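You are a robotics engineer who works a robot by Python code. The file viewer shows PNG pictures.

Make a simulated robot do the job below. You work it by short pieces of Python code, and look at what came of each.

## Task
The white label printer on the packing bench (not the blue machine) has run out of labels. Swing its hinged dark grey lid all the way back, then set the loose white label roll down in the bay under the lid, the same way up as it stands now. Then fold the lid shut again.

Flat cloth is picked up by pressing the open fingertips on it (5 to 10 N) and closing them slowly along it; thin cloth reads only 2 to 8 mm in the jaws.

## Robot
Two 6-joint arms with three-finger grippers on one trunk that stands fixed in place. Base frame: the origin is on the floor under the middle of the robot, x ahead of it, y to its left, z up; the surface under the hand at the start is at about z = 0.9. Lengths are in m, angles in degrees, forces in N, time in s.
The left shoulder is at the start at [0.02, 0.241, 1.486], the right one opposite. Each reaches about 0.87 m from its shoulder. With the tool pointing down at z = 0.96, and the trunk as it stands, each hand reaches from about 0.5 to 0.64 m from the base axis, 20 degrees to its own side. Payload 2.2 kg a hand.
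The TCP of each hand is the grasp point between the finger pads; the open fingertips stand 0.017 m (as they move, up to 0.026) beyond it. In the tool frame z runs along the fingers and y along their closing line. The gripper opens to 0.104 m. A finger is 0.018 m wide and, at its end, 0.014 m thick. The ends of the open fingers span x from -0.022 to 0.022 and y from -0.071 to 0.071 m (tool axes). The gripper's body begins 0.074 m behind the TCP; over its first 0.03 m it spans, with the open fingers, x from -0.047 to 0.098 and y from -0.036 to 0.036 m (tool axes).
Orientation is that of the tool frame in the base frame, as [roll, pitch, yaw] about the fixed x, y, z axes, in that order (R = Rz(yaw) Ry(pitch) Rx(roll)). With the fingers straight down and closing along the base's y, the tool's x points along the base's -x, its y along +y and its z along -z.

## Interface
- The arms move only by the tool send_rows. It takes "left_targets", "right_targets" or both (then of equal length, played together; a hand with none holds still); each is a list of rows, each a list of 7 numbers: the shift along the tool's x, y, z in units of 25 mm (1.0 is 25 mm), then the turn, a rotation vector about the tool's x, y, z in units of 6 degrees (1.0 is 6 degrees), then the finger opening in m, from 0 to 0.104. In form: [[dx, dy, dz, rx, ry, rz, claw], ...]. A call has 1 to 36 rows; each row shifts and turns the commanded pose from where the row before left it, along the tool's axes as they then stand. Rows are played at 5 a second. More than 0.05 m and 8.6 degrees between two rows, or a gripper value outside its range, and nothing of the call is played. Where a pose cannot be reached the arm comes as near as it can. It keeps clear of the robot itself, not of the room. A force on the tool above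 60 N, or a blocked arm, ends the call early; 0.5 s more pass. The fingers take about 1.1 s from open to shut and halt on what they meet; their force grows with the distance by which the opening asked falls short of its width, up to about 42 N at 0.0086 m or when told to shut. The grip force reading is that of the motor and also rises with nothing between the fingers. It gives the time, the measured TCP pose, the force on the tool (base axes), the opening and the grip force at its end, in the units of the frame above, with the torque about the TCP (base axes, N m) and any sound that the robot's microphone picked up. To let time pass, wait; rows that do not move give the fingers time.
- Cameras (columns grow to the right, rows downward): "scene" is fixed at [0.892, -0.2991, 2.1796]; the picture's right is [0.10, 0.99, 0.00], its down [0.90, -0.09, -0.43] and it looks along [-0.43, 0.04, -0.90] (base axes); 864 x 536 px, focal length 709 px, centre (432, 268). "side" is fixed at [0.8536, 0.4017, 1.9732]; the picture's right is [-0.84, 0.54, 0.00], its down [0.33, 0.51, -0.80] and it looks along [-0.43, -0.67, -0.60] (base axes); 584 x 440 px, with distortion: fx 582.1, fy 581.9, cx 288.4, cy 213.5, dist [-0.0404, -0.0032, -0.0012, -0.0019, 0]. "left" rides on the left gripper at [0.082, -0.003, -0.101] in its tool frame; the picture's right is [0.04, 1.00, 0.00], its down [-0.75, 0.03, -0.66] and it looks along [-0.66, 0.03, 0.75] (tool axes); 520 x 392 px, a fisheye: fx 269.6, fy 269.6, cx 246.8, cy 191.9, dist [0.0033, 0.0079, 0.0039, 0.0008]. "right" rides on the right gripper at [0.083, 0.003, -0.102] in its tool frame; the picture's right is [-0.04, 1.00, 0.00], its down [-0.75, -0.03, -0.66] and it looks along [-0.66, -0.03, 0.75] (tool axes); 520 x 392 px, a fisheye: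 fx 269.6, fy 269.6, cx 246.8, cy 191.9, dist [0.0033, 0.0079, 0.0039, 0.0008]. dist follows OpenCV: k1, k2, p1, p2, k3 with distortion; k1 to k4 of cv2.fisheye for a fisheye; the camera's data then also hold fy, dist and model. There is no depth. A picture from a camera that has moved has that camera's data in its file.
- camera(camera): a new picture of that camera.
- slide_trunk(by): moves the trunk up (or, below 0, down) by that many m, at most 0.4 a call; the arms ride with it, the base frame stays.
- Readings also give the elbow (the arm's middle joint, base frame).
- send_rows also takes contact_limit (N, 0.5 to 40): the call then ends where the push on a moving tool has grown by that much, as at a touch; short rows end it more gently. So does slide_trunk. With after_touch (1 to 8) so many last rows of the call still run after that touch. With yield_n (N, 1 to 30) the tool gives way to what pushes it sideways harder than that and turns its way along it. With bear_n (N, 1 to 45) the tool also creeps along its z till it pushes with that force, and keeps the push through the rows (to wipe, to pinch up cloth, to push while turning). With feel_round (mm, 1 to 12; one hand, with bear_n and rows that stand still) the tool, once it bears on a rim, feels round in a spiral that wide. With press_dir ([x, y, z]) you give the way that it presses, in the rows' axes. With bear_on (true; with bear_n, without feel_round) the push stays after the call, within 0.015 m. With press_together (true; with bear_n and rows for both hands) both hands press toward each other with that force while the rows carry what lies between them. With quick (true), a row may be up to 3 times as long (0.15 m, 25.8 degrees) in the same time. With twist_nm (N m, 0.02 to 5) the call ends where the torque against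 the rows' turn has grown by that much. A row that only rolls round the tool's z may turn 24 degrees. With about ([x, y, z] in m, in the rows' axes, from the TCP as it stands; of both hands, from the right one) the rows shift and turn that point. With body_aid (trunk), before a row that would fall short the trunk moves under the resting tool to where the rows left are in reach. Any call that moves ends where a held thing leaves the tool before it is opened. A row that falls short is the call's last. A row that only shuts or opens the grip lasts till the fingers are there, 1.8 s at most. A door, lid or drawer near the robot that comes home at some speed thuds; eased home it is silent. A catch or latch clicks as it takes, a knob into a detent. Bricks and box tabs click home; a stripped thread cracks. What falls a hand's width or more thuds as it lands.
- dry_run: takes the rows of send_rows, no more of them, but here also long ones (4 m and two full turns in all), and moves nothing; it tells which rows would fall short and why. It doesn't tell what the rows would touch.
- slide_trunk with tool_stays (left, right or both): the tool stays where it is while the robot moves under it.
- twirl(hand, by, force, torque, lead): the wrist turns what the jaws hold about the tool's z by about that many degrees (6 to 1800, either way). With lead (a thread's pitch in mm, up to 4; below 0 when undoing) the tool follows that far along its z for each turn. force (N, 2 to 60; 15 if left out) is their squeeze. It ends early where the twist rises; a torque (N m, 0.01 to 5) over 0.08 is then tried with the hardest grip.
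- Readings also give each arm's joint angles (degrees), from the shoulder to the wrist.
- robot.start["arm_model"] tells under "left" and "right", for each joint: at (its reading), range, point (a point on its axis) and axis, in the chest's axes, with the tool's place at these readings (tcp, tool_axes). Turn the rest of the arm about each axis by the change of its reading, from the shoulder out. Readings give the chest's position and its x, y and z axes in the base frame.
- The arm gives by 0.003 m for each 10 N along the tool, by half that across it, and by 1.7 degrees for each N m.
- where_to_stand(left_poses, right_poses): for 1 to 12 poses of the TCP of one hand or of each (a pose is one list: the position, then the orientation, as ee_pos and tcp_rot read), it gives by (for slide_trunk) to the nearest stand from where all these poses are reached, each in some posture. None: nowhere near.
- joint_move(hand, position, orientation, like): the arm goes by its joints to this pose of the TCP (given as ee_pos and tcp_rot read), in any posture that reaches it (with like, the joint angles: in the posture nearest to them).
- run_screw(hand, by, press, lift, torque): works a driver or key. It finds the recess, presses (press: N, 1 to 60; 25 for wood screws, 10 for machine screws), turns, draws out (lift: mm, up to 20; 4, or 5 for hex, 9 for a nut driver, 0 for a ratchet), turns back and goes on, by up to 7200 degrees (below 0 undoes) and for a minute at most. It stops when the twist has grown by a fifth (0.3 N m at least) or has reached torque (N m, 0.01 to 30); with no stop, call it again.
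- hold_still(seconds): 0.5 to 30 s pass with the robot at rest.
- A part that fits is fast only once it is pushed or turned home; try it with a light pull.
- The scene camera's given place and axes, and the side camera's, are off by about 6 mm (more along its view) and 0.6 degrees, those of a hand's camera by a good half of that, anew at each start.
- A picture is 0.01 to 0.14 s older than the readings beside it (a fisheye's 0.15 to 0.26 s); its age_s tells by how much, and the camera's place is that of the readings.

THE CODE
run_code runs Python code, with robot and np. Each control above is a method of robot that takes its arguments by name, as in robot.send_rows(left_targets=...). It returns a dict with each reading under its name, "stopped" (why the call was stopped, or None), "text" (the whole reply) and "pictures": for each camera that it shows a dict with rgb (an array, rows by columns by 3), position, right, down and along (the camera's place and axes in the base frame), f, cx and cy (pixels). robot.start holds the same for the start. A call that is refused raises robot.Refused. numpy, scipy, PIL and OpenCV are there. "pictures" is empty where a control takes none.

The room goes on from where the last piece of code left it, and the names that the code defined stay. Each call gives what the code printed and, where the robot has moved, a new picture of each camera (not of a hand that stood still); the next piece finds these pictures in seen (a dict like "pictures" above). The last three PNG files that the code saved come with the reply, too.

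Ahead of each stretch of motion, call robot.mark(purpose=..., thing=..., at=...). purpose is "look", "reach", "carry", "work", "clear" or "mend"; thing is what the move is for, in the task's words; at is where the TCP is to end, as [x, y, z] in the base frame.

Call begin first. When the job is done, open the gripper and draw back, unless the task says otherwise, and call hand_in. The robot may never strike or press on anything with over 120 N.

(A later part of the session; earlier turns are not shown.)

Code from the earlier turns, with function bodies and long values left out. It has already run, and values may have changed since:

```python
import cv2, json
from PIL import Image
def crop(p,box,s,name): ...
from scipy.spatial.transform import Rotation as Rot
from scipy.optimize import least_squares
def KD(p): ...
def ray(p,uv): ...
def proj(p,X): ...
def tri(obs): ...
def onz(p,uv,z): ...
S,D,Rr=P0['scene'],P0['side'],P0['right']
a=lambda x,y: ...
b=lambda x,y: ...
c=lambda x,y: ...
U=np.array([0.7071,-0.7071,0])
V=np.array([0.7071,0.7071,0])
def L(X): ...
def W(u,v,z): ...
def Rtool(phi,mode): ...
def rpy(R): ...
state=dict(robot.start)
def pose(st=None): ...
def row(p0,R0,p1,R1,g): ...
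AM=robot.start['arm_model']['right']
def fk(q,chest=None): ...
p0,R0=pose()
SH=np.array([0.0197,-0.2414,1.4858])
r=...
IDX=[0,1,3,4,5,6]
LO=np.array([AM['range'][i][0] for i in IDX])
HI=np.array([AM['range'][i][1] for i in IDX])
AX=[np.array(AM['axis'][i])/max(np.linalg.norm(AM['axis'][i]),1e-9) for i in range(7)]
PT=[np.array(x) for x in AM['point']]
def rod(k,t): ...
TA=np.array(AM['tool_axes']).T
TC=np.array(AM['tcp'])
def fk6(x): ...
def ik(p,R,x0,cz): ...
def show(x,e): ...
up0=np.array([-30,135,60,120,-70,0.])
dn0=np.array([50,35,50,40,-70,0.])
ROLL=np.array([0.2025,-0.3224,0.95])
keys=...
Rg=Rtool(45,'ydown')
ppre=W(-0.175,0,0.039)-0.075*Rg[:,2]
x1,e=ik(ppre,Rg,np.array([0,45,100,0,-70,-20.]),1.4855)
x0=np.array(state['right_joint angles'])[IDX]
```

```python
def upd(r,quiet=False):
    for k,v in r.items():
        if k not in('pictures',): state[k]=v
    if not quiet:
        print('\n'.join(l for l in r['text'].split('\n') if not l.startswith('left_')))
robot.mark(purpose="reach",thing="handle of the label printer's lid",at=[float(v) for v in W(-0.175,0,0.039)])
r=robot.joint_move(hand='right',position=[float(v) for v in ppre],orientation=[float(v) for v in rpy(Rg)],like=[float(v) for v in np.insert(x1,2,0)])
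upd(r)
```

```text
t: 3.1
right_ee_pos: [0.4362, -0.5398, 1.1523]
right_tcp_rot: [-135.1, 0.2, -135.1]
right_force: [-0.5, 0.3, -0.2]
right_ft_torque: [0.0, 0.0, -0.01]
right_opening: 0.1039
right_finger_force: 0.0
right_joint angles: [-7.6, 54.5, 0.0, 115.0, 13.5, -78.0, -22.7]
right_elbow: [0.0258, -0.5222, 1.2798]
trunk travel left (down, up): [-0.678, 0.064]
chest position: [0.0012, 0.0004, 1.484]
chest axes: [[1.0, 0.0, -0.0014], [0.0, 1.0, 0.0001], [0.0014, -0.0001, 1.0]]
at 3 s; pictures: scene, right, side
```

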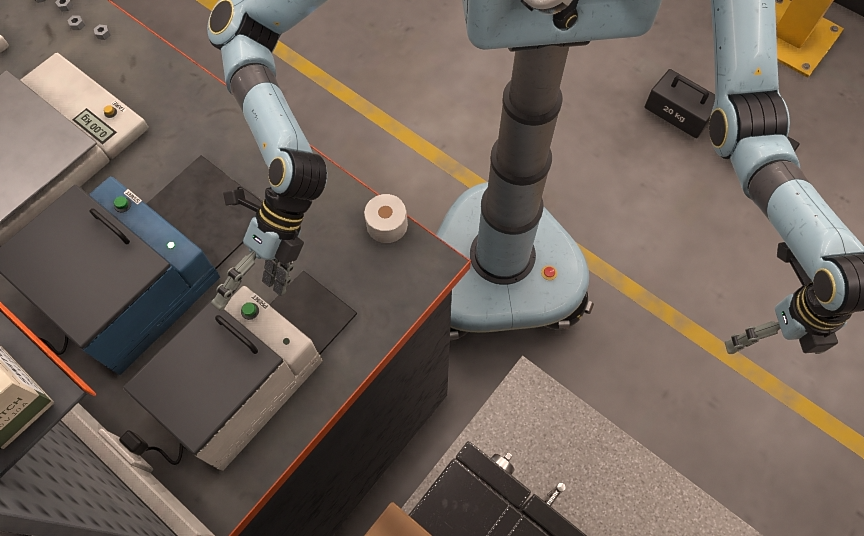

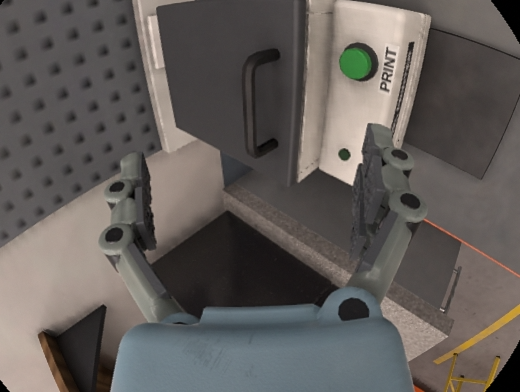

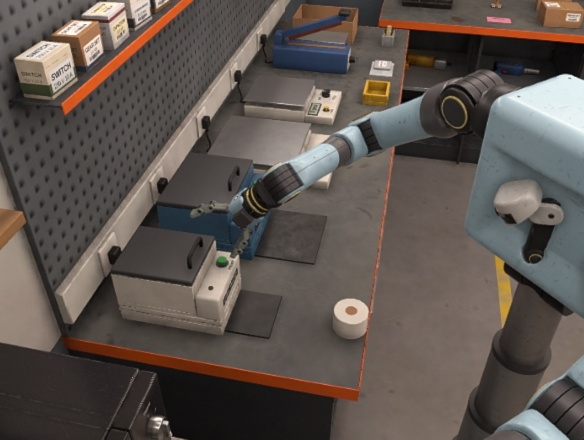

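```python
P1={k:dict(v) for k,v in seen.items()};st1=dict(state)
def avg(cam,n=4):
    ps=[robot.camera(camera=cam)['pictures'][cam] for _ in range(n)]
    p=dict(ps[-1]);p['rgb']=np.mean([q['rgb'] for q in ps],0).round().astype(np.uint8);return p
def crop(p,box,s,name,gam=1.0,pts=None,lines=None):
    x0,y0,x1,y1=box
    im=(255*(p['rgb'][y0:y1,x0:x1]/255.)**gam).astype(np.uint8)
    im=np.ascontiguousarray(np.array(Image.fromarray(im).resize(((x1-x0)*s,(y1-y0)*s),Image.BICUBIC)))
    T=lambda X:(proj(p,X)+.5-[x0,y0])*s
    if lines is not None:
        for ln in lines:
            ln=np.array(ln);X=np.concatenate([np.linspace(ln[i],ln[i+1],12) for i in range(len(ln)-1)])
            cv2.polylines(im,[np.round(T(X)*16).astype(np.int32)],False,(0,255,255),1,cv2.LINE_AA,4)
    if pts is not None:
        for q in T(np.array(pts)): cv2.circle(im,(int(round(q[0])),int(round(q[1]))),3,(255,0,0),-1)
    Image.fromarray(im).save(name)
R1=avg('right');S1=avg('scene');D1=avg('side')
crop(R1,(140,0,440,200),4,'a.png',0.7)
crop(S1,(200,220,320,370),7,'b.png',0.8)
crop(D1,(175,185,285,285),9,'c.png',0.8)
```

```text
at 3 s; pictures: a.png, b.png, c.png
```

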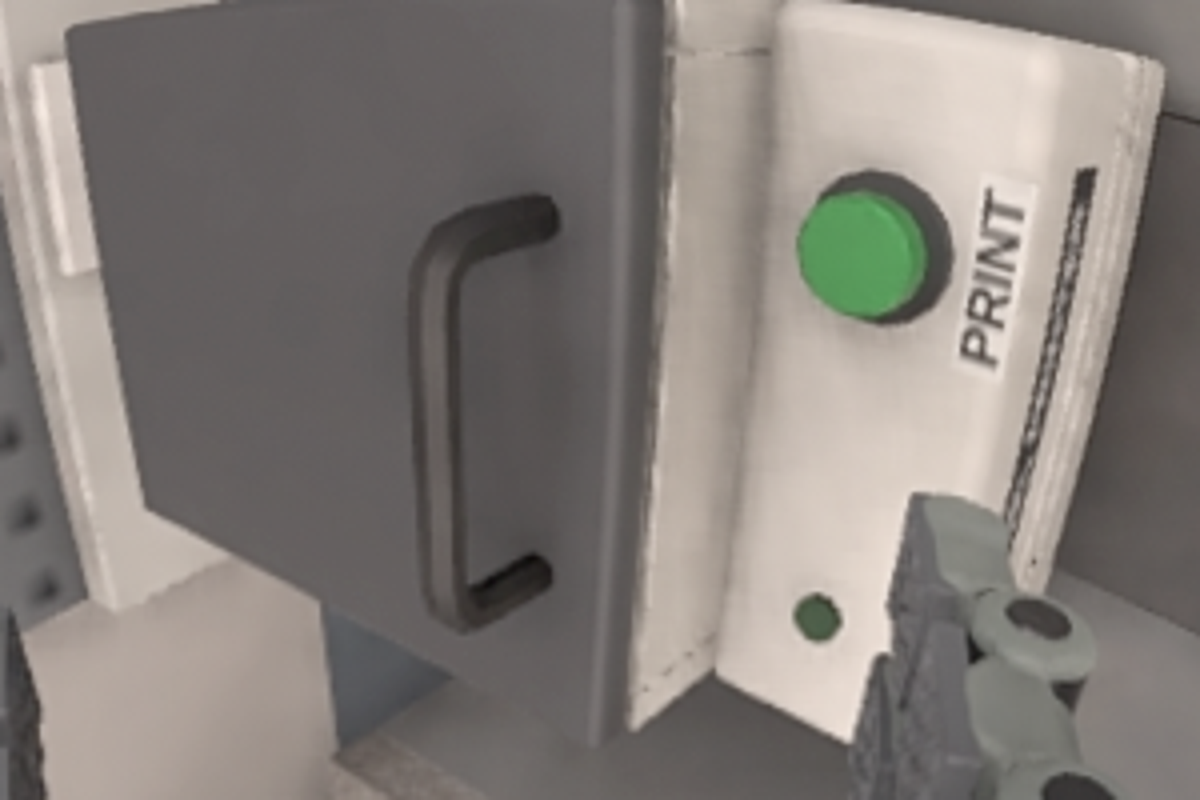

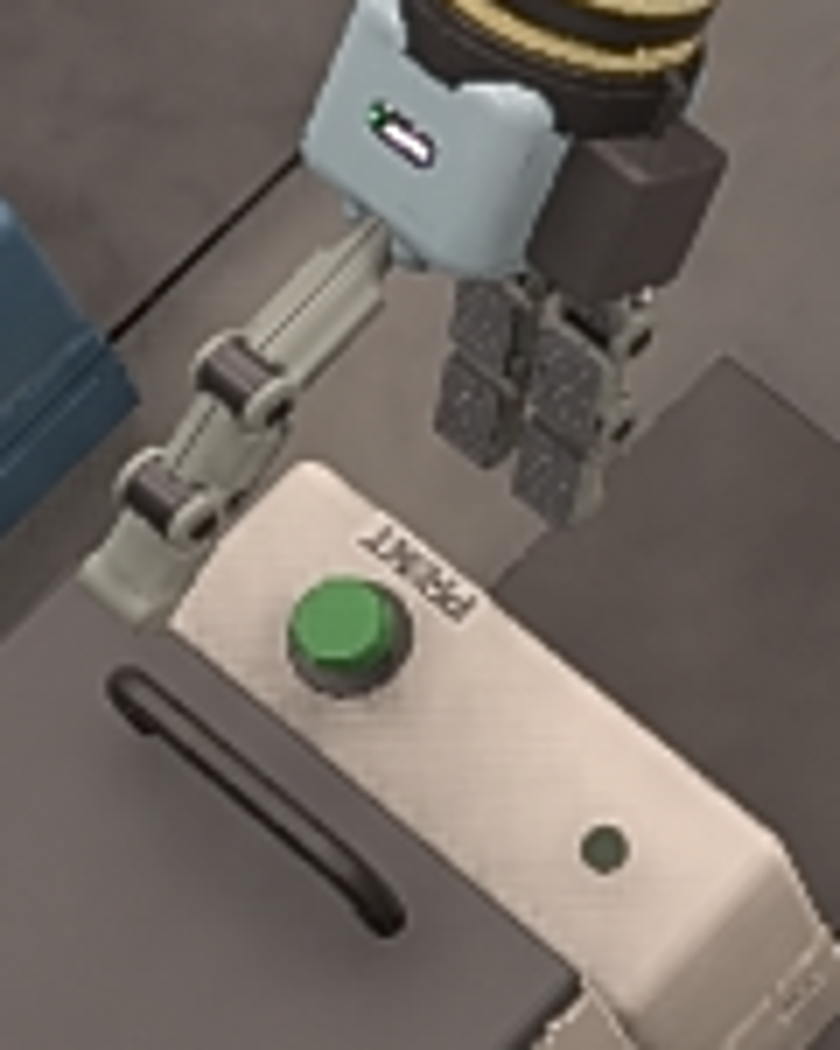

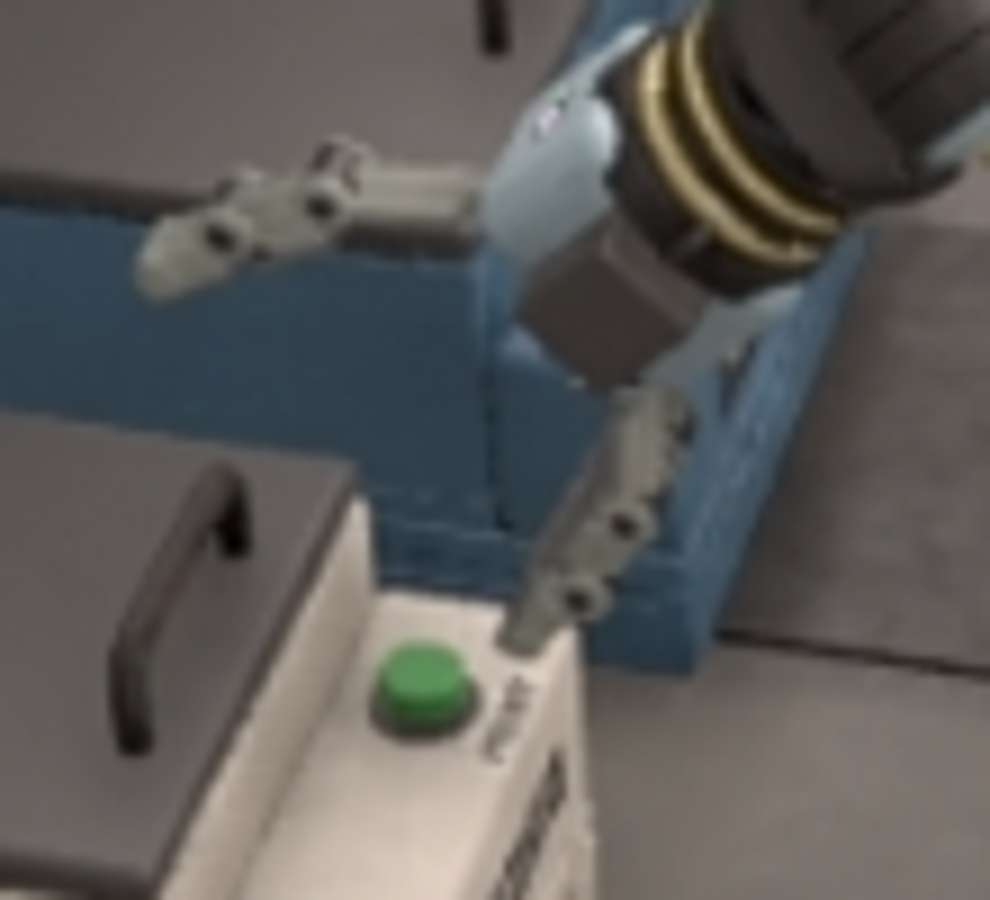

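```python
def darkc(p,uv,r=8):
    x,y=int(round(uv[0])),int(round(uv[1]));g=p['rgb'][y-r:y+r+1,x-r:x+r+1].astype(float).mean(2)
    th=(g[r,r]+np.percentile(g,70))/2
    n,lab=cv2.connectedComponents((g<th).astype(np.uint8),connectivity=4);m=lab==lab[r,r]
    yy,xx=np.nonzero(m);return (x-r+xx.mean(),y-r+yy.mean()),m.sum()
hp={k:darkc(R1,v,10) for k,v in dict(td=(116,187),tm=(114,235),pd=(399,154),pm=(410,201)).items()};print(hp)
cv=lambda x0,y0,s:(lambda x,y:(x0+x/s-.5,y0+y/s-.5))
s0=cv(240,0,7);s1=cv(200,220,7);d1=cv(175,185,9);r1=cv(140,0,4)
pose0=pose(robot.start);pose1=pose(st1)
pins=[('S',pose0,'tm',-1,s0(160,617)),('S',pose0,'td',-1,s0(141,722)),('S',pose0,'pm',-1,s0(768,622)),('S',pose0,'pd',-1,s0(838,720)),
('S',pose1,'tm',-1,s1(279,410)),('S',pose1,'td',-1,s1(204,525)),('S',pose1,'pm',-1,s1(638,340)),('S',pose1,'pd',-1,s1(621,427)),
('D',pose1,'tm',-1,d1(321,206)),('D',pose1,'td',-1,d1(220,239)),('D',pose1,'pm',-1,d1(624,525)),('D',pose1,'pd',-1,d1(577,600))]
pins+=[('R1',pose1,k,1,v[0]) for k,v in hp.items()]
A=cv(110,250,4);B=cv(90,200,4);C=cv(80,0,4)
feat={'btn':[('S',s1(337,620)),('D',d1(422,671)),('R0',C(331,418)),('R1',r1(854,256))],
'led':[('S',s1(604,849)),('D',B(483,352)),('R0',C(469,505)),('R1',r1(817,617))],
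'matL':[('S',A(988,253)),('D',B(717,552)),('R0',C(673,280)),('R1',(482.5,178.5))],
'matR':[('S',A(774,84)),('D',B(769,385)),('R0',C(489,128))],
'footL':[('S',s1(385,917)),('D',d1(135,742)),('R0',C(383,597)),('R1',r1(533,573))],
'footR':[('S',s1(150,716)),('D',d1(234,545)),('R0',C(259,513)),('R1',r1(537,218))],
'lidBR':[('S',A(53,553)),('D',B(203,104)),('R0',C(73,675)),('R1',r1(66,30))],
'lidBL':[('S',A(338,812)),('D',B(85,284)),('R1',r1(146,507))],
'lidFL':[('S',A(692,437)),('D',B(408,332)),('R0',C(470,614)),('R1',r1(596,747))],
'roll':[('S',(385,211.7)),('D',B(1045,442))],
'bled':[('S',(170.5,244.5)),('D',B(619,52)),('R0',C(29,196))],
'bench':[('S',(469,261)),('D',(359,390)),('R0',(345,35))],
'shelf':[('S',(95,392)),('D',(62,103))]}
cams={'S':S1,'D':D1,'R0':Rr,'R1':R1}
def adj(p,d):
    Bm=np.stack([p['right'],p['down'],p['along']],1);q=dict(p)
    q['position']=p['position']+Bm@d[:3];B2=Bm@Rot.from_rotvec(d[3:]).as_matrix()
    q['right'],q['down'],q['along']=B2.T;return q
names=list(feat)
def unpack(x):
    return {'S':x[:6],'D':x[6:12],'R':x[12:18]},x[18:23],x[23:].reshape(-1,3)
def res(x):
    dl,g,X=unpack(x);cs={k:adj(v,dl[k[0]]) for k,v in cams.items()};o=[]
    for c_,(p,R),k,sg,uv in pins:
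        t=np.array([sg*(g[0]+(0.013 if k[0]=='p' else 0)),(1 if k[0]=='p' else -1)*(g[1] if k[1]=='d' else g[2]),g[3] if k[1]=='d' else g[4]])
        o+=list((proj(cs[c_],p+R@t)[0]-uv)/0.4)
    for n,Xi in zip(names,X):
        for c_,uv in feat[n]: o+=list((proj(cs[c_],Xi)[0]-uv)/(1.5 if n in('bench','shelf') else 0.9 if n[:3]=='lid' else 0.45))
    for k,sp,sr in(('S',.006,.6),('D',.006,.6),('R',.003,.35)):
        o+=list(dl[k][:3]/sp)+list(dl[k][3:]/np.radians(sr))
    o.append((g[0]-0.011)/0.002)
    return np.array(o)
x0=np.r_[np.zeros(18),0.011,0.063,0.063,-0.01,-0.035,np.array([tri([(cams[c_],uv) for c_,uv in feat[n]])[0] for n in names]).ravel()]
sol=least_squares(res,x0,x_scale=0.01,loss='soft_l1');dl,gfin,X=unpack(sol.x)
print(dl,gfin,'rms',np.sqrt(np.mean(sol.fun**2)));print(np.round(sol.fun,1))
sd=np.sqrt(np.diag(np.linalg.inv(sol.jac.T@sol.jac)));print(sd[18:23])
F=dict(zip(names,X))
for i,n in enumerate(names): print(n,F[n],L(F[n]),sd[23+3*i:26+3*i])
```

```text
{'td': ((np.float64(116.56349206349206), np.float64(186.5873015873016)), np.int64(126)), 'tm': ((np.float64(113.7233009708738), np.float64(234.52912621359224)), np.int64(206)), 'pd': ((np.float64(399.4916666666667), np.float64(154.15833333333333)), np.int64(120)), 'pm': ((np.float64(409.95045045045043), np.float64(200.36936936936937)), np.int64(222))}
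{'S': array([ 0.0076,  0.0029, -0.0055, -0.0141, -0.0034,  0.0038]), 'D': array([ 0.0014, -0.0005, -0.0045, -0.0033,  0.0004,  0.0008]), 'R': array([-0.0058,  0.0029,  0.0016, -0.0045,  0.0083,  0.0026])} [ 0.0098  0.0629  0.0534 -0.0152 -0.0436] rms 0.60096443980656
[-0.  -0.5  0.4 -0.2 -0.   0.2 -0.1 -0.3 -0.   0.5  0.   0.5  0.3  0.9
 -0.1  1.3  0.2  0.3  0.3 -0.5 -0.  -0.4  0.1 -0.3 -0.7 -0.3  0.3  0.3
 -0.4  0.4  0.4 -0.2  0.7  0.   0.  -0.2  0.2  0.3 -0.1 -0.3 -0.2  0.
  0.2  0.2 -0.1  0.2  0.1  0.1 -0.4 -1.5  0.4  0.4  0.7 -0.8 -3.8 -0.1
 -0.1 -0.4 -0.5  0.3  0.1 -0.  -0.  -0.2  0.1  0.1  0.4  0.4 -0.  -0.2
 -0.   0.1  0.6  0.3  0.4 -0.3 -0.3 -0.1  0.3 -0.5 -0.9  0.4 -1.3  0.4
  0.2  0.  -0.2  0.2 -0.1 -0.9  0.6  0.2 -0.9 -0.  -0.6 -0.2  0.1  0.7
  0.9  0.2 -0.  -0.  -0.   0.  -0.  -0.  -0.2 -0.1  0.2 -0.1 -0.  -0.4
 -0.4  0.2  0.  -0.  -0.  -0.6 -1.4  0.6  1.3  0.5 -0.9 -1.3 -0.3  0.4
  0.2 -0.1 -0.8 -0.3  0.   0.1 -1.9  1.   0.5 -0.7  1.4  0.4 -0.6]
[0.0006 0.0003 0.0003 0.0016 0.0016]
btn [ 0.4186 -0.5705  1.0329] [-0.2184 -0.0339 -0.0291] [0.0012 0.001  0.0019]
led [ 0.481  -0.5084  1.0207] [-0.2182  0.0542 -0.0413] [0.0013 0.0008 0.0017]
matL [ 0.3944 -0.3936  0.9028] [-0.3606  0.0741 -0.1592] [0.0018 0.001  0.002 ]
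matR [ 0.2957 -0.4936  0.9043] [-0.3597 -0.0664 -0.1577] [0.0016 0.0012 0.0028]
footL [ 0.5086 -0.5514  1.0659] [-0.1683  0.0433  0.0039] [0.0013 0.0008 0.0015]
footR [ 0.4525 -0.6076  1.0658] [-0.1682 -0.0361  0.0038] [0.0012 0.001  0.0017]
lidBR [ 0.5479 -0.7639  1.0619] [ 0.0098 -0.0792 -0.0001] [0.0017 0.0017 0.0018]
lidBL [ 0.6643 -0.6461  1.0614] [ 0.0088  0.0864 -0.0006] [0.0018 0.0013 0.0018]
lidFL [ 0.526  -0.5078  1.0617] [-0.1868  0.0864 -0.0003] [0.0017 0.001  0.0018]
roll [ 0.2096 -0.3209  0.9561] [-0.5427 -0.0052 -0.1059] [0.0023 0.0016 0.0037]
bled [ 0.2748 -0.7145  1.0236] [-0.2182 -0.2374 -0.0384] [0.0012 0.0017 0.0028]
bench [ 0.3047 -0.1632  0.8965] [-0.587   0.1736 -0.1655] [0.003  0.0023 0.0053]
shelf [ 0.6877 -0.6036  1.5069] [-0.0047  0.133   0.4449] [0.0031 0.0034 0.0055]
at 3 s; pictures: none, as the robot has not moved
```

```python
cS,cD,cR0,cR1=[adj(cams[k],dl[k[0]]) for k in('S','D','R0','R1')]
# 2D (u,z) fit of the bar from silhouettes
def line2(p,uv):
    o,d=ray(p,uv);o=L(o)[[0,2]];d=np.array([d@U,d[2]]);d/=np.linalg.norm(d);n=np.array([-d[1],d[0]]);return n,n@o
ob=[(cR1,r1(436,330),1),(cR1,r1(438,420),1),(cR1,r1(443,530),1),(cS,s1(250,778),.5),(cD,d1(167,563),.3),(cR0,C(305,582),.4)]
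Am=np.array([line2(p,uv)[0]*w for p,uv,w in ob]);bm=np.array([line2(p,uv)[1]*w for p,uv,w in ob])
bar=np.linalg.lstsq(Am,bm,rcond=None)[0];print('bar',bar,Am@bar-bm)
for uv in [r1(411,420),r1(463,420)]:
    n,c_=line2(cR1,uv);print('r',n@bar-c_)
def zat(p,uv,u):
    n,c_=line2(p,uv);return (c_-n[0]*u)/n[1]
def uat(p,uv,z):
    n,c_=line2(p,uv);return (c_-n[1]*z)/n[0]
print('front edge u (scene)',uat(cS,s1(400,822),0.002),uat(cS,s1(250,693),0.002),'back',uat(cS,A(200,688),0.002))
for uf in(-0.187,-0.188): print('seam z',zat(cR1,r1(657,400),uf),'round mid',zat(cR1,r1(614,400),uf+.001))
def box(u0,u1,v0,v1,z0,z1):
    o=[[W(u0,v0,z),W(u1,v0,z),W(u1,v1,z),W(u0,v1,z),W(u0,v0,z)] for z in(z0,z1)]
    return o+[[W(u,v,z0),W(u,v,z1)] for u in(u0,u1) for v in(v0,v1)]
ln=box(-0.1875,0.0095,-0.0795,0.0865,-0.0065,0.0035)+[[W(bar[0],-0.0362,0.0035),W(bar[0],-0.0362,bar[1]),W(bar[0],0.0434,bar[1]),W(bar[0],0.0434,0.0035)]]
crop(cR1,(140,0,440,200),4,'a.png',0.7,lines=ln)
crop(cD,(100,215,250,345),7,'b.png',0.7,lines=ln)
crop(R1,(80,100,440,340),3,'c.png',0.7)
print('base pin',darkc(R1,(352,308),18))
p,R=pose1;o,d=ray(cR1,darkc(R1,(352,308),18)[0]);o=R.T@(o-p);d=R.T@d
for xx in(0.023,0.026,0.029):print(o+d*(xx-o[0])/d[0])
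```

```text
bar [-0.1695  0.0332] [ 0.0002 -0.0001  0.0001  0.0002 -0.0008 -0.0001]
r -0.004983800041040501
r 0.004464056863283189
front edge u (scene) -0.18736184200170575 -0.18778159205874753 back 0.009578489713322423
seam z -0.012239591011553336 round mid 0.0016118536258372769
seam z -0.010667621041816271 round mid 0.003047405719373765
base pin ((np.float64(352.6980461811723), np.float64(309.4476021314387)), np.int64(563))
[ 0.023   0.0212 -0.0793]
[ 0.026   0.02   -0.0805]
[ 0.029   0.0188 -0.0817]
at 3 s; pictures: a.png, b.png, c.png
```

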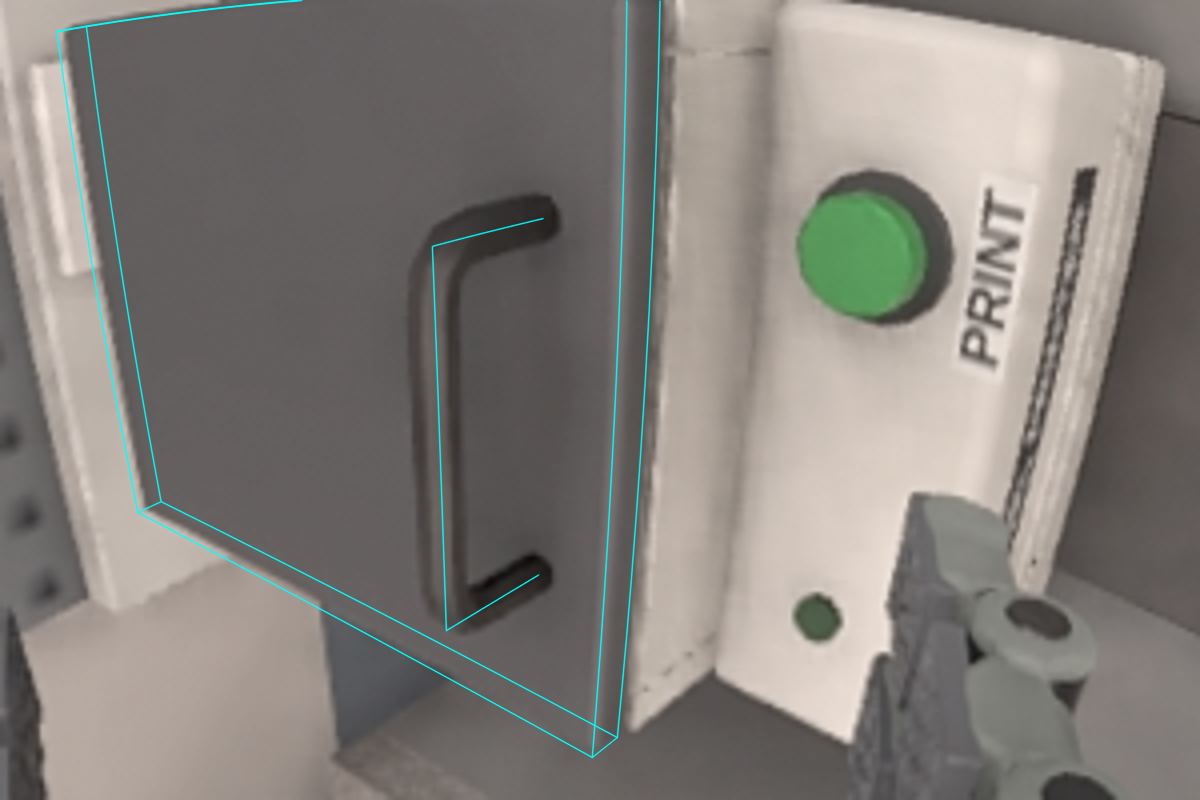

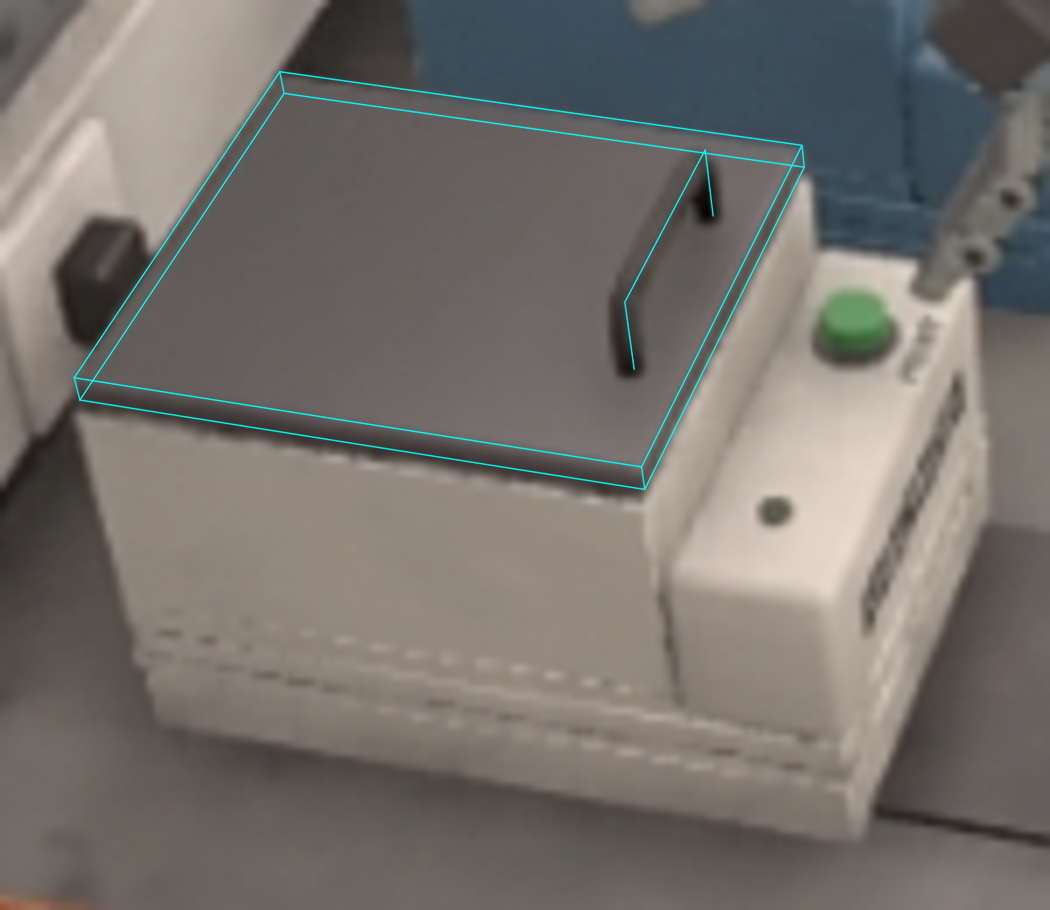

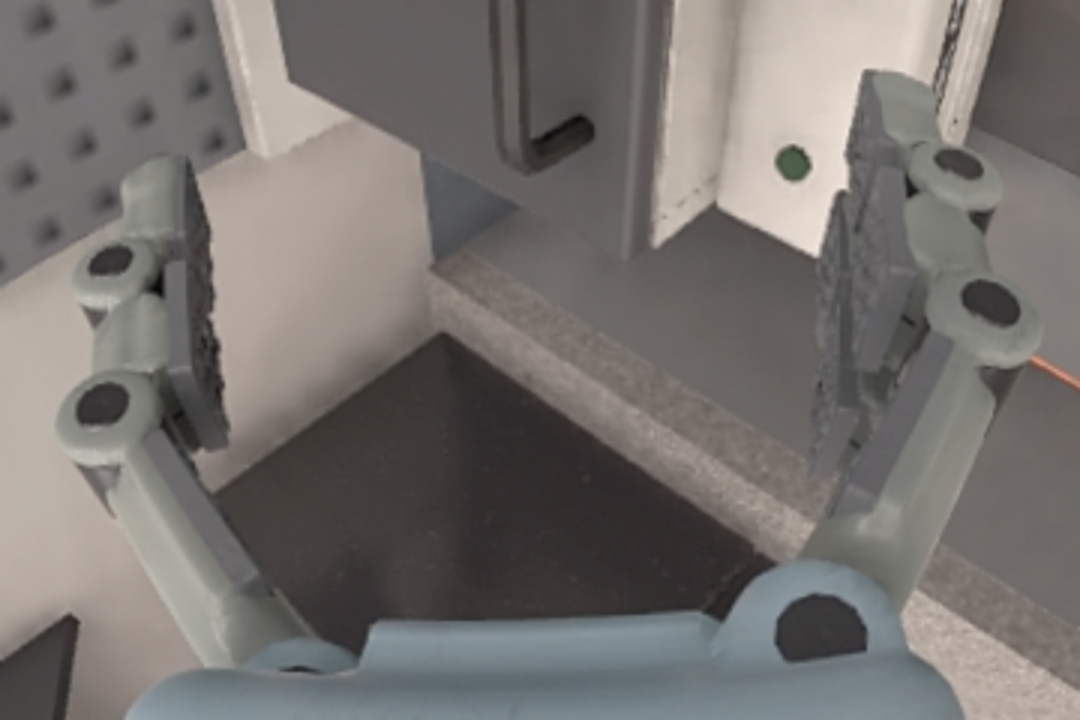

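```python
V0=0.0035;HG=np.array([0.0095,-0.010]);BAR0=np.array([-0.169,0.033])
def lidpt(pt,th):
    t=np.radians(th);d=np.array(pt)-HG
    return HG+np.array([d[0]*np.cos(t)+d[1]*np.sin(t),-d[0]*np.sin(t)+d[1]*np.cos(t)])
def tdir(phi): f=np.radians(phi);return np.array([np.cos(f),-np.sin(f)]),np.array([-np.sin(f),-np.cos(f)])  # tool z, tool y (ydown)
def wp(uz,phi,g,v=None): return (W(uz[0],V0 if v is None else v,uz[1]),Rtool(phi,'ydown'),g)
def mkrows(wps,base=None):
    p,R=base or pose();rows=[]
    for p1,R1_,g in wps: rows.append([float(x) for x in row(p,R,p1,R1_,g)]);p,R=p1,R1_
    return rows
def rep(tgt=None):
    p,R=pose();f=np.array(state['right_force'])
    print('L',L(p),'phi',round(np.degrees(np.arctan2(-R[2,2],R[:,2]@U)),2),'F(u,v,z)',np.array([f@U,f@V,f[2]]))
    if tgt is not None: print('err mm',(L(p)-L(tgt[0]))*1000,'deg',np.degrees(Rot.from_matrix(tgt[1].T@R).as_rotvec()))
def go(wps,base=None,**kw):
    r=robot.send_rows(right_targets=mkrows(wps,base),**kw);upd(r);rep(wps[-1]);return r
cur=L(pose()[0]);tg=BAR0-0.014*tdir(48)[0]
wps=[]
for s,g in zip([.08,.2,.34,.48,.6,.72,.83,.92,.98,1],[.08,.058,.038,.023,.023,.023,.023,.023,.023,.023]):
    k=min(1,s/.6)
    wps.append(wp(cur[[0,2]]+(tg-cur[[0,2]])*s,45+3*k,g,cur[1]+(V0-cur[1])*k))
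r=go(wps,contact_limit=8)
R2=adj(avg('right'),dl['R']);st2=dict(state)
barl=lambda th:[[W(lidpt([BAR0[0],0.002],th)[0],V0-.04,lidpt([BAR0[0],0.002],th)[1]),W(lidpt(BAR0,th)[0],V0-.04,lidpt(BAR0,th)[1]),W(lidpt(BAR0,th)[0],V0+.04,lidpt(BAR0,th)[1]),W(lidpt([BAR0[0],0.002],th)[0],V0+.04,lidpt([BAR0[0],0.002],th)[1])]]
crop(R2,(130,30,390,330),4,'a.png',0.7,lines=barl(0))
D2=adj(avg('side'),dl['D']);crop(D2,(165,195,265,285),10,'b.png',0.7)
```

```text
t: 7.0
right_ee_pos: [0.4723, -0.573, 1.1077]
right_tcp_rot: [-137.7, -0.2, -134.9]
right_force: [-0.3, -0.4, -0.1]
right_ft_torque: [0.02, 0.03, -0.05]
right_opening: 0.023
right_finger_force: 0.1
right_joint angles: [0.9, 45.8, 0.0, 99.5, 12.3, -71.6, -34.8]
right_elbow: [0.0553, -0.487, 1.2436]
right joints allow a turn about the tool's z of: [200.0, -130.0]
trunk travel left (down, up): [-0.678, 0.064]
chest position: [0.0013, 0.0003, 1.484]
chest axes: [[1.0, 0.0, -0.0014], [0.0, 1.0, 0.0001], [0.0014, -0.0001, 1.0]]
L [-0.1787  0.0023  0.0457] phi 47.7 F(u,v,z) [ 0.0707 -0.495  -0.1   ]
err mm [-0.3198 -1.1665  2.296 ] deg [ 0.3002  0.0812 -0.2084]
at 7 s; pictures: scene, right, side, a.png, b.png
```

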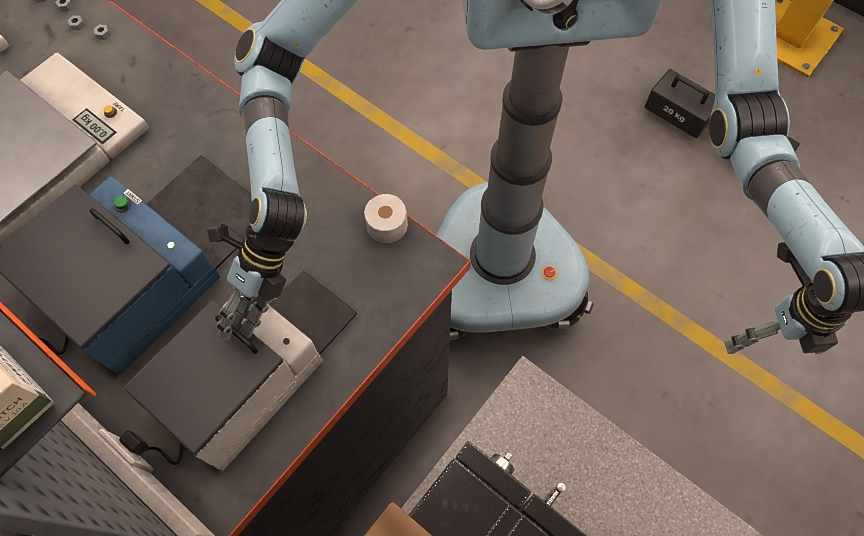

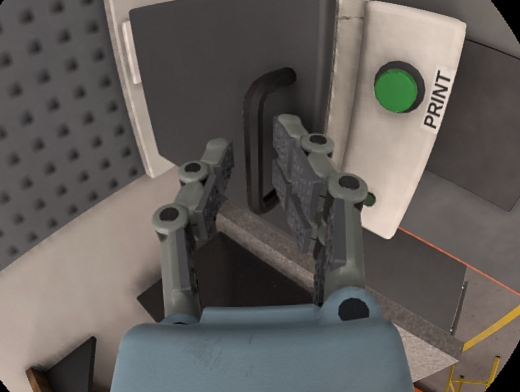

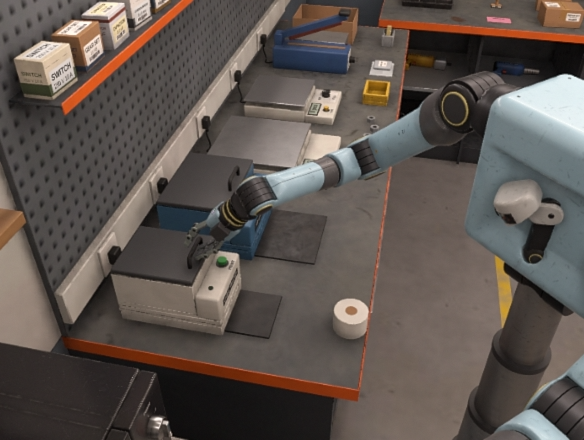

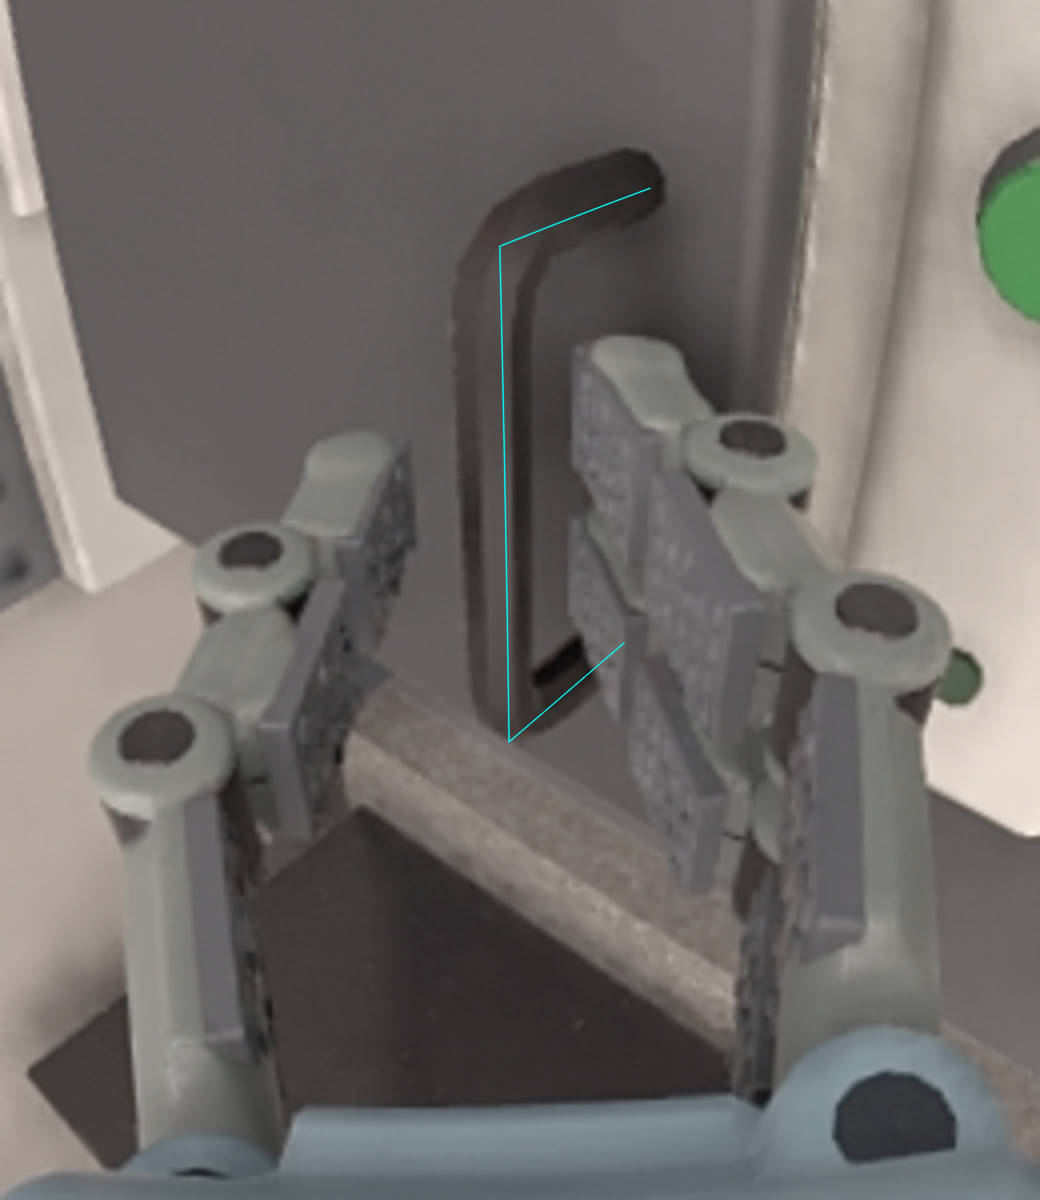

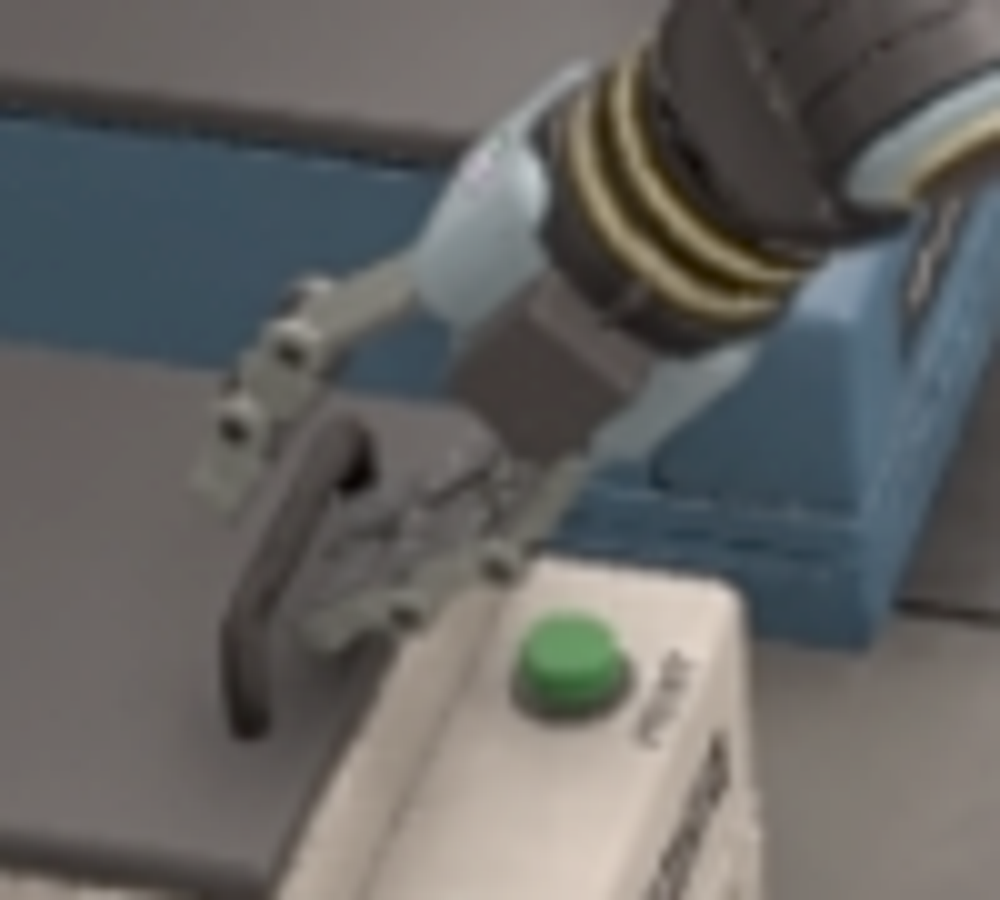

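```python
def applyrows(base,rows):
    p,R=base
    for w in rows: p=p+R@np.array(w[:3])*0.025;R=R@Rot.from_rotvec(np.radians(np.array(w[3:6])*6)).as_matrix()
    return p,R
cmd=applyrows((ppre,Rg),mkrows(wps,pose1));rep(cmd)
pose2=pose(st2)
R2raw=avg('right');cams['R2']=R2raw
r2=cv(130,30,4);d2=cv(165,195,10)
hp2={k:darkc(R2raw,v,13)[0] for k,v in dict(td=r2(249,550),tm=r2(156,738),pd=r2(751,438),pm=r2(876,610)).items()};print(hp2)
pins2=[('R2',pose2,k,1,v) for k,v in hp2.items()]+[('D',pose2,'tm',-1,d2(290,351)),('D',pose2,'td',-1,d2(235,428)),('D',pose2,'pm',-1,d2(498,566)),('D',pose2,'pd',-1,d2(404,616))]
feat['btn'].append(('R2',(394.3,91.0)));feat['footR'].append(('R2',r2(628,184)));feat['lidBL'].append(('R2',r2(118,496)))
res0=res
def res2(x):
    o=list(res0(x[:-4]));dl_,g,_=unpack(x[:-4]);g=np.r_[g[0],x[-4:]]
    for c_,(p,R),k,sg,uv in pins2:
        t=np.array([sg*(g[0]+(0.013 if k[0]=='p' else 0)),(1 if k[0]=='p' else -1)*(g[1] if k[1]=='d' else g[2]),g[3] if k[1]=='d' else g[4]])
        o+=list((proj(adj(cams[c_],dl_[c_[0]]),p+R@t)[0]-uv)/0.4)
    return np.array(o)
sol2=least_squares(res2,np.r_[sol.x,0.022,0.03,-0.007,-0.036],x_scale=0.01,loss='soft_l1')
dl,gfin,X=unpack(sol2.x[:-4]);print(dl,gfin,sol2.x[-4:],np.sqrt(np.mean(sol2.fun**2)),np.abs(sol2.fun).max())
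F=dict(zip(names,X))
for n in names: print(n,F[n],L(F[n]))
cS,cD,cR0,cR1,cR2=[adj(cams[k],dl[k[0]]) for k in('S','D','R0','R1','R2')]
ob=[(cR1,r1(436,330),1),(cR1,r1(438,420),1),(cR2,r2(495,400),1.5),(cR2,r2(499,620),1.5),(cS,s1(250,778),.7),(cD,d1(167,563),.3),(cR0,C(305,582),.4)]
Am=np.array([line2(p,uv)[0]*w for p,uv,w in ob]);bm=np.array([line2(p,uv)[1]*w for p,uv,w in ob])
bar=np.linalg.lstsq(Am,bm,rcond=None)[0];print('bar',bar,Am@bar-bm)
def tool_at_x(cam,ps,uv,xx):
    p,R=ps;o,d=ray(cam,uv);o=R.T@(o-p);d=R.T@d;return o+d*(xx-o[0])/d[0]
for n,uv,xx in[('P',r2(573,347),.021),('tipmid',r2(630,336),.021),('Q',r2(680,348),.021),('neck',r2(697,395),.021),('knuckle',r2(816,460),.022),('midkn',r2(950,640),.022),('thumbP',r2(410,441),.008),('thumbQ',r2(310,445),.008)]: print(n,tool_at_x(cR2,pose2,uv,xx))
print('open P',tool_at_x(cR1,pose1,cv(80,100,3)(863,72),.021))
print('bar in tool',pose2[1].T@(W(bar[0],V0,bar[1])-pose2[0]))
print('front edge u (scene)',uat(cS,s1(400,822),0.002),'back',uat(cS,A(200,688),0.002))
```

```text
L [-0.1787  0.0023  0.0457] phi 47.7 F(u,v,z) [ 0.0707 -0.495  -0.1   ]
err mm [-0.0525 -0.806   0.4881] deg [ 0.2003 -0.0004 -0.0001]
{'td': (np.float64(192.35245901639345), np.float64(167.22950819672133)), 'tm': (np.float64(168.78301886792454), np.float64(214.0)), 'pd': (np.float64(317.7903225806452), np.float64(139.11290322580646)), 'pm': (np.float64(348.9375), np.float64(182.16517857142858))}
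{'S': array([ 0.0088,  0.0022, -0.0062, -0.0149, -0.0045,  0.0037]), 'D': array([ 0.003 , -0.0003, -0.0065, -0.0032, -0.0009,  0.0013]), 'R': array([-0.0057,  0.003 ,  0.0018, -0.0043,  0.0074,  0.0018])} [ 0.0096  0.063   0.0535 -0.0149 -0.0434] [ 0.0284  0.0333 -0.0015 -0.0315] 0.6907249539636837 3.8120259743363425
btn [ 0.419  -0.5713  1.032 ] [-0.2175 -0.0342 -0.03  ]
led [ 0.4814 -0.5086  1.0206] [-0.2178  0.0543 -0.0414]
matL [ 0.3948 -0.3939  0.9025] [-0.3601  0.0741 -0.1595]
matR [ 0.2958 -0.4944  0.9033] [-0.359  -0.0669 -0.1587]
footL [ 0.509  -0.5516  1.0657] [-0.1679  0.0434  0.0037]
footR [ 0.4531 -0.6088  1.0655] [-0.1669 -0.0365  0.0035]
lidBR [ 0.5485 -0.7645  1.0618] [ 0.0106 -0.0792 -0.0002]
lidBL [ 0.6649 -0.6471  1.0619] [ 0.0099  0.0861 -0.0001]
lidFL [ 0.5264 -0.508   1.0616] [-0.1864  0.0866 -0.0004]
roll [ 0.2094 -0.3215  0.955 ] [-0.5424 -0.0057 -0.107 ]
bled [ 0.275  -0.7154  1.0232] [-0.2175 -0.2379 -0.0388]
bench [ 0.3046 -0.1635  0.8952] [-0.5868  0.1733 -0.1668]
shelf [ 0.6881 -0.6033  1.5079] [-0.0047  0.1335  0.4459]
bar [-0.1689  0.0339] [ 0.001   0.0008 -0.0005 -0.0007  0.0003 -0.0007  0.0001]
P [0.021  0.0109 0.0255]
tipmid [0.021  0.0188 0.0287]
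Q [0.021  0.0248 0.0249]
neck [0.021  0.0246 0.0117]
knuckle [ 0.022   0.0347 -0.0052]
midkn [ 0.022   0.0393 -0.0351]
thumbP [ 0.008 -0.011  0.025]
thumbQ [ 0.008  -0.0247  0.0252]
open P [0.021  0.06   0.0164]
bar in tool [-0.0012  0.0007  0.0153]
front edge u (scene) -0.18677530849030943 back 0.010343455222522929
at 7 s; pictures: none, as the robot has not moved
```

```python
from matplotlib.path import Path as MPath
HG=np.array([0.010,-0.010]);BAR0=np.array([-0.1685,0.0335]);EDG=np.array([-0.187,0.002]);EDB=np.array([-0.187,-0.010])
BP=np.array([0.021,-0.079])
def arc(c,r,a0,a1,n=7): return [(c[0]+r*np.cos(t),c[1]+r*np.sin(t)) for t in np.radians(np.linspace(a0,a1,n))]
OUT=np.array([(0.0113,0.0255),(0.015,0.027),(0.019,0.0275),(0.0225,0.0265),(0.0248,0.0235),(0.0255,0.0117)]+arc((0.0284,-0.0015),0.0075,80,-70)+arc((0.0333,-0.0315),0.0075,70,-70)+[(0.028,-0.075),(0.014,-0.075),(0.023,-0.036),(0.0176,-0.004)])
def finger(al):  # al: degrees opened beyond the 0.023 state; tool (y,z)
    t=np.radians(al);d=OUT-BP
    return BP+np.stack([d[:,0]*np.cos(t)+d[:,1]*np.sin(t),-d[:,0]*np.sin(t)+d[:,1]*np.cos(t)],1)
def fworld(tcp,phi,al,sg=1):
    z,y=tdir(phi);f=finger(al);return tcp+sg*f[:,:1]*y+f[:,1:]*z
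def sdist(poly,q):
    a_=poly;b_=np.roll(poly,-1,0);e=b_-a_;t=np.clip(((q-a_)*e).sum(1)/(e*e).sum(1),0,1)
    d=np.linalg.norm(a_+t[:,None]*e-q,axis=1).min()
    return -d if cv2.pointPolygonTest((poly*1000).astype(np.float32),tuple(float(v) for v in q*1000),False)>0 else d
SH=np.array(state['chest position'])+[0.0195,-0.241,0.0003];SL=L(SH);print(SL)
def wd(tcp,phi,v=None):
    w=tcp-0.2122*tdir(phi)[0];return np.linalg.norm(np.array([w[0],V0 if v is None else v,w[1]])-SL)
def barseat(al,s):
    # bar centre in tool coords; s>0: that far up the pad from its tip; s<0: degrees round the tip
    f=finger(al);P=f[0];d=P-f[-1];d/=np.linalg.norm(d);n=np.array([-d[1],d[0]])
    if s>=0: return P-s*d+0.005*n
    t=np.radians(-s);return P+0.005*(n*np.cos(t)+d*np.sin(t))
def place(th,phi,al,s):
    z,y=tdir(phi);q=barseat(al,s);return lidpt(BAR0,th)-q[0]*y-q[1]*z
from scipy.optimize import brentq
for al in(-4.5,12,27.8):
  for th in(60,70,75,80,84,87,90):
    o=[]
    for s in(0.008,0.0,-45,-90):
        try: phi=brentq(lambda f:wd(place(th,f,al,s),f)-0.657,15,89)
        except ValueError: phi=89
        tcp=place(th,phi,al,s);pl=fworld(tcp,phi,al)
        o.append(f"phi {phi:.0f} clr {sdist(pl,lidpt(EDG,th))*1000:.1f} eng {(np.linalg.norm(BAR0-HG)+.005-np.linalg.norm(pl-HG,axis=1).min())*1000:.1f}")
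    print(al,th,' | '.join(o))
```

```text
Traceback (most recent call last):
  File "code13", line 2, in <module>
    from matplotlib.path import Path as MPath
ModuleNotFoundError: No module named 'matplotlib'
at 7 s; pictures: none, as the robot has not moved
```

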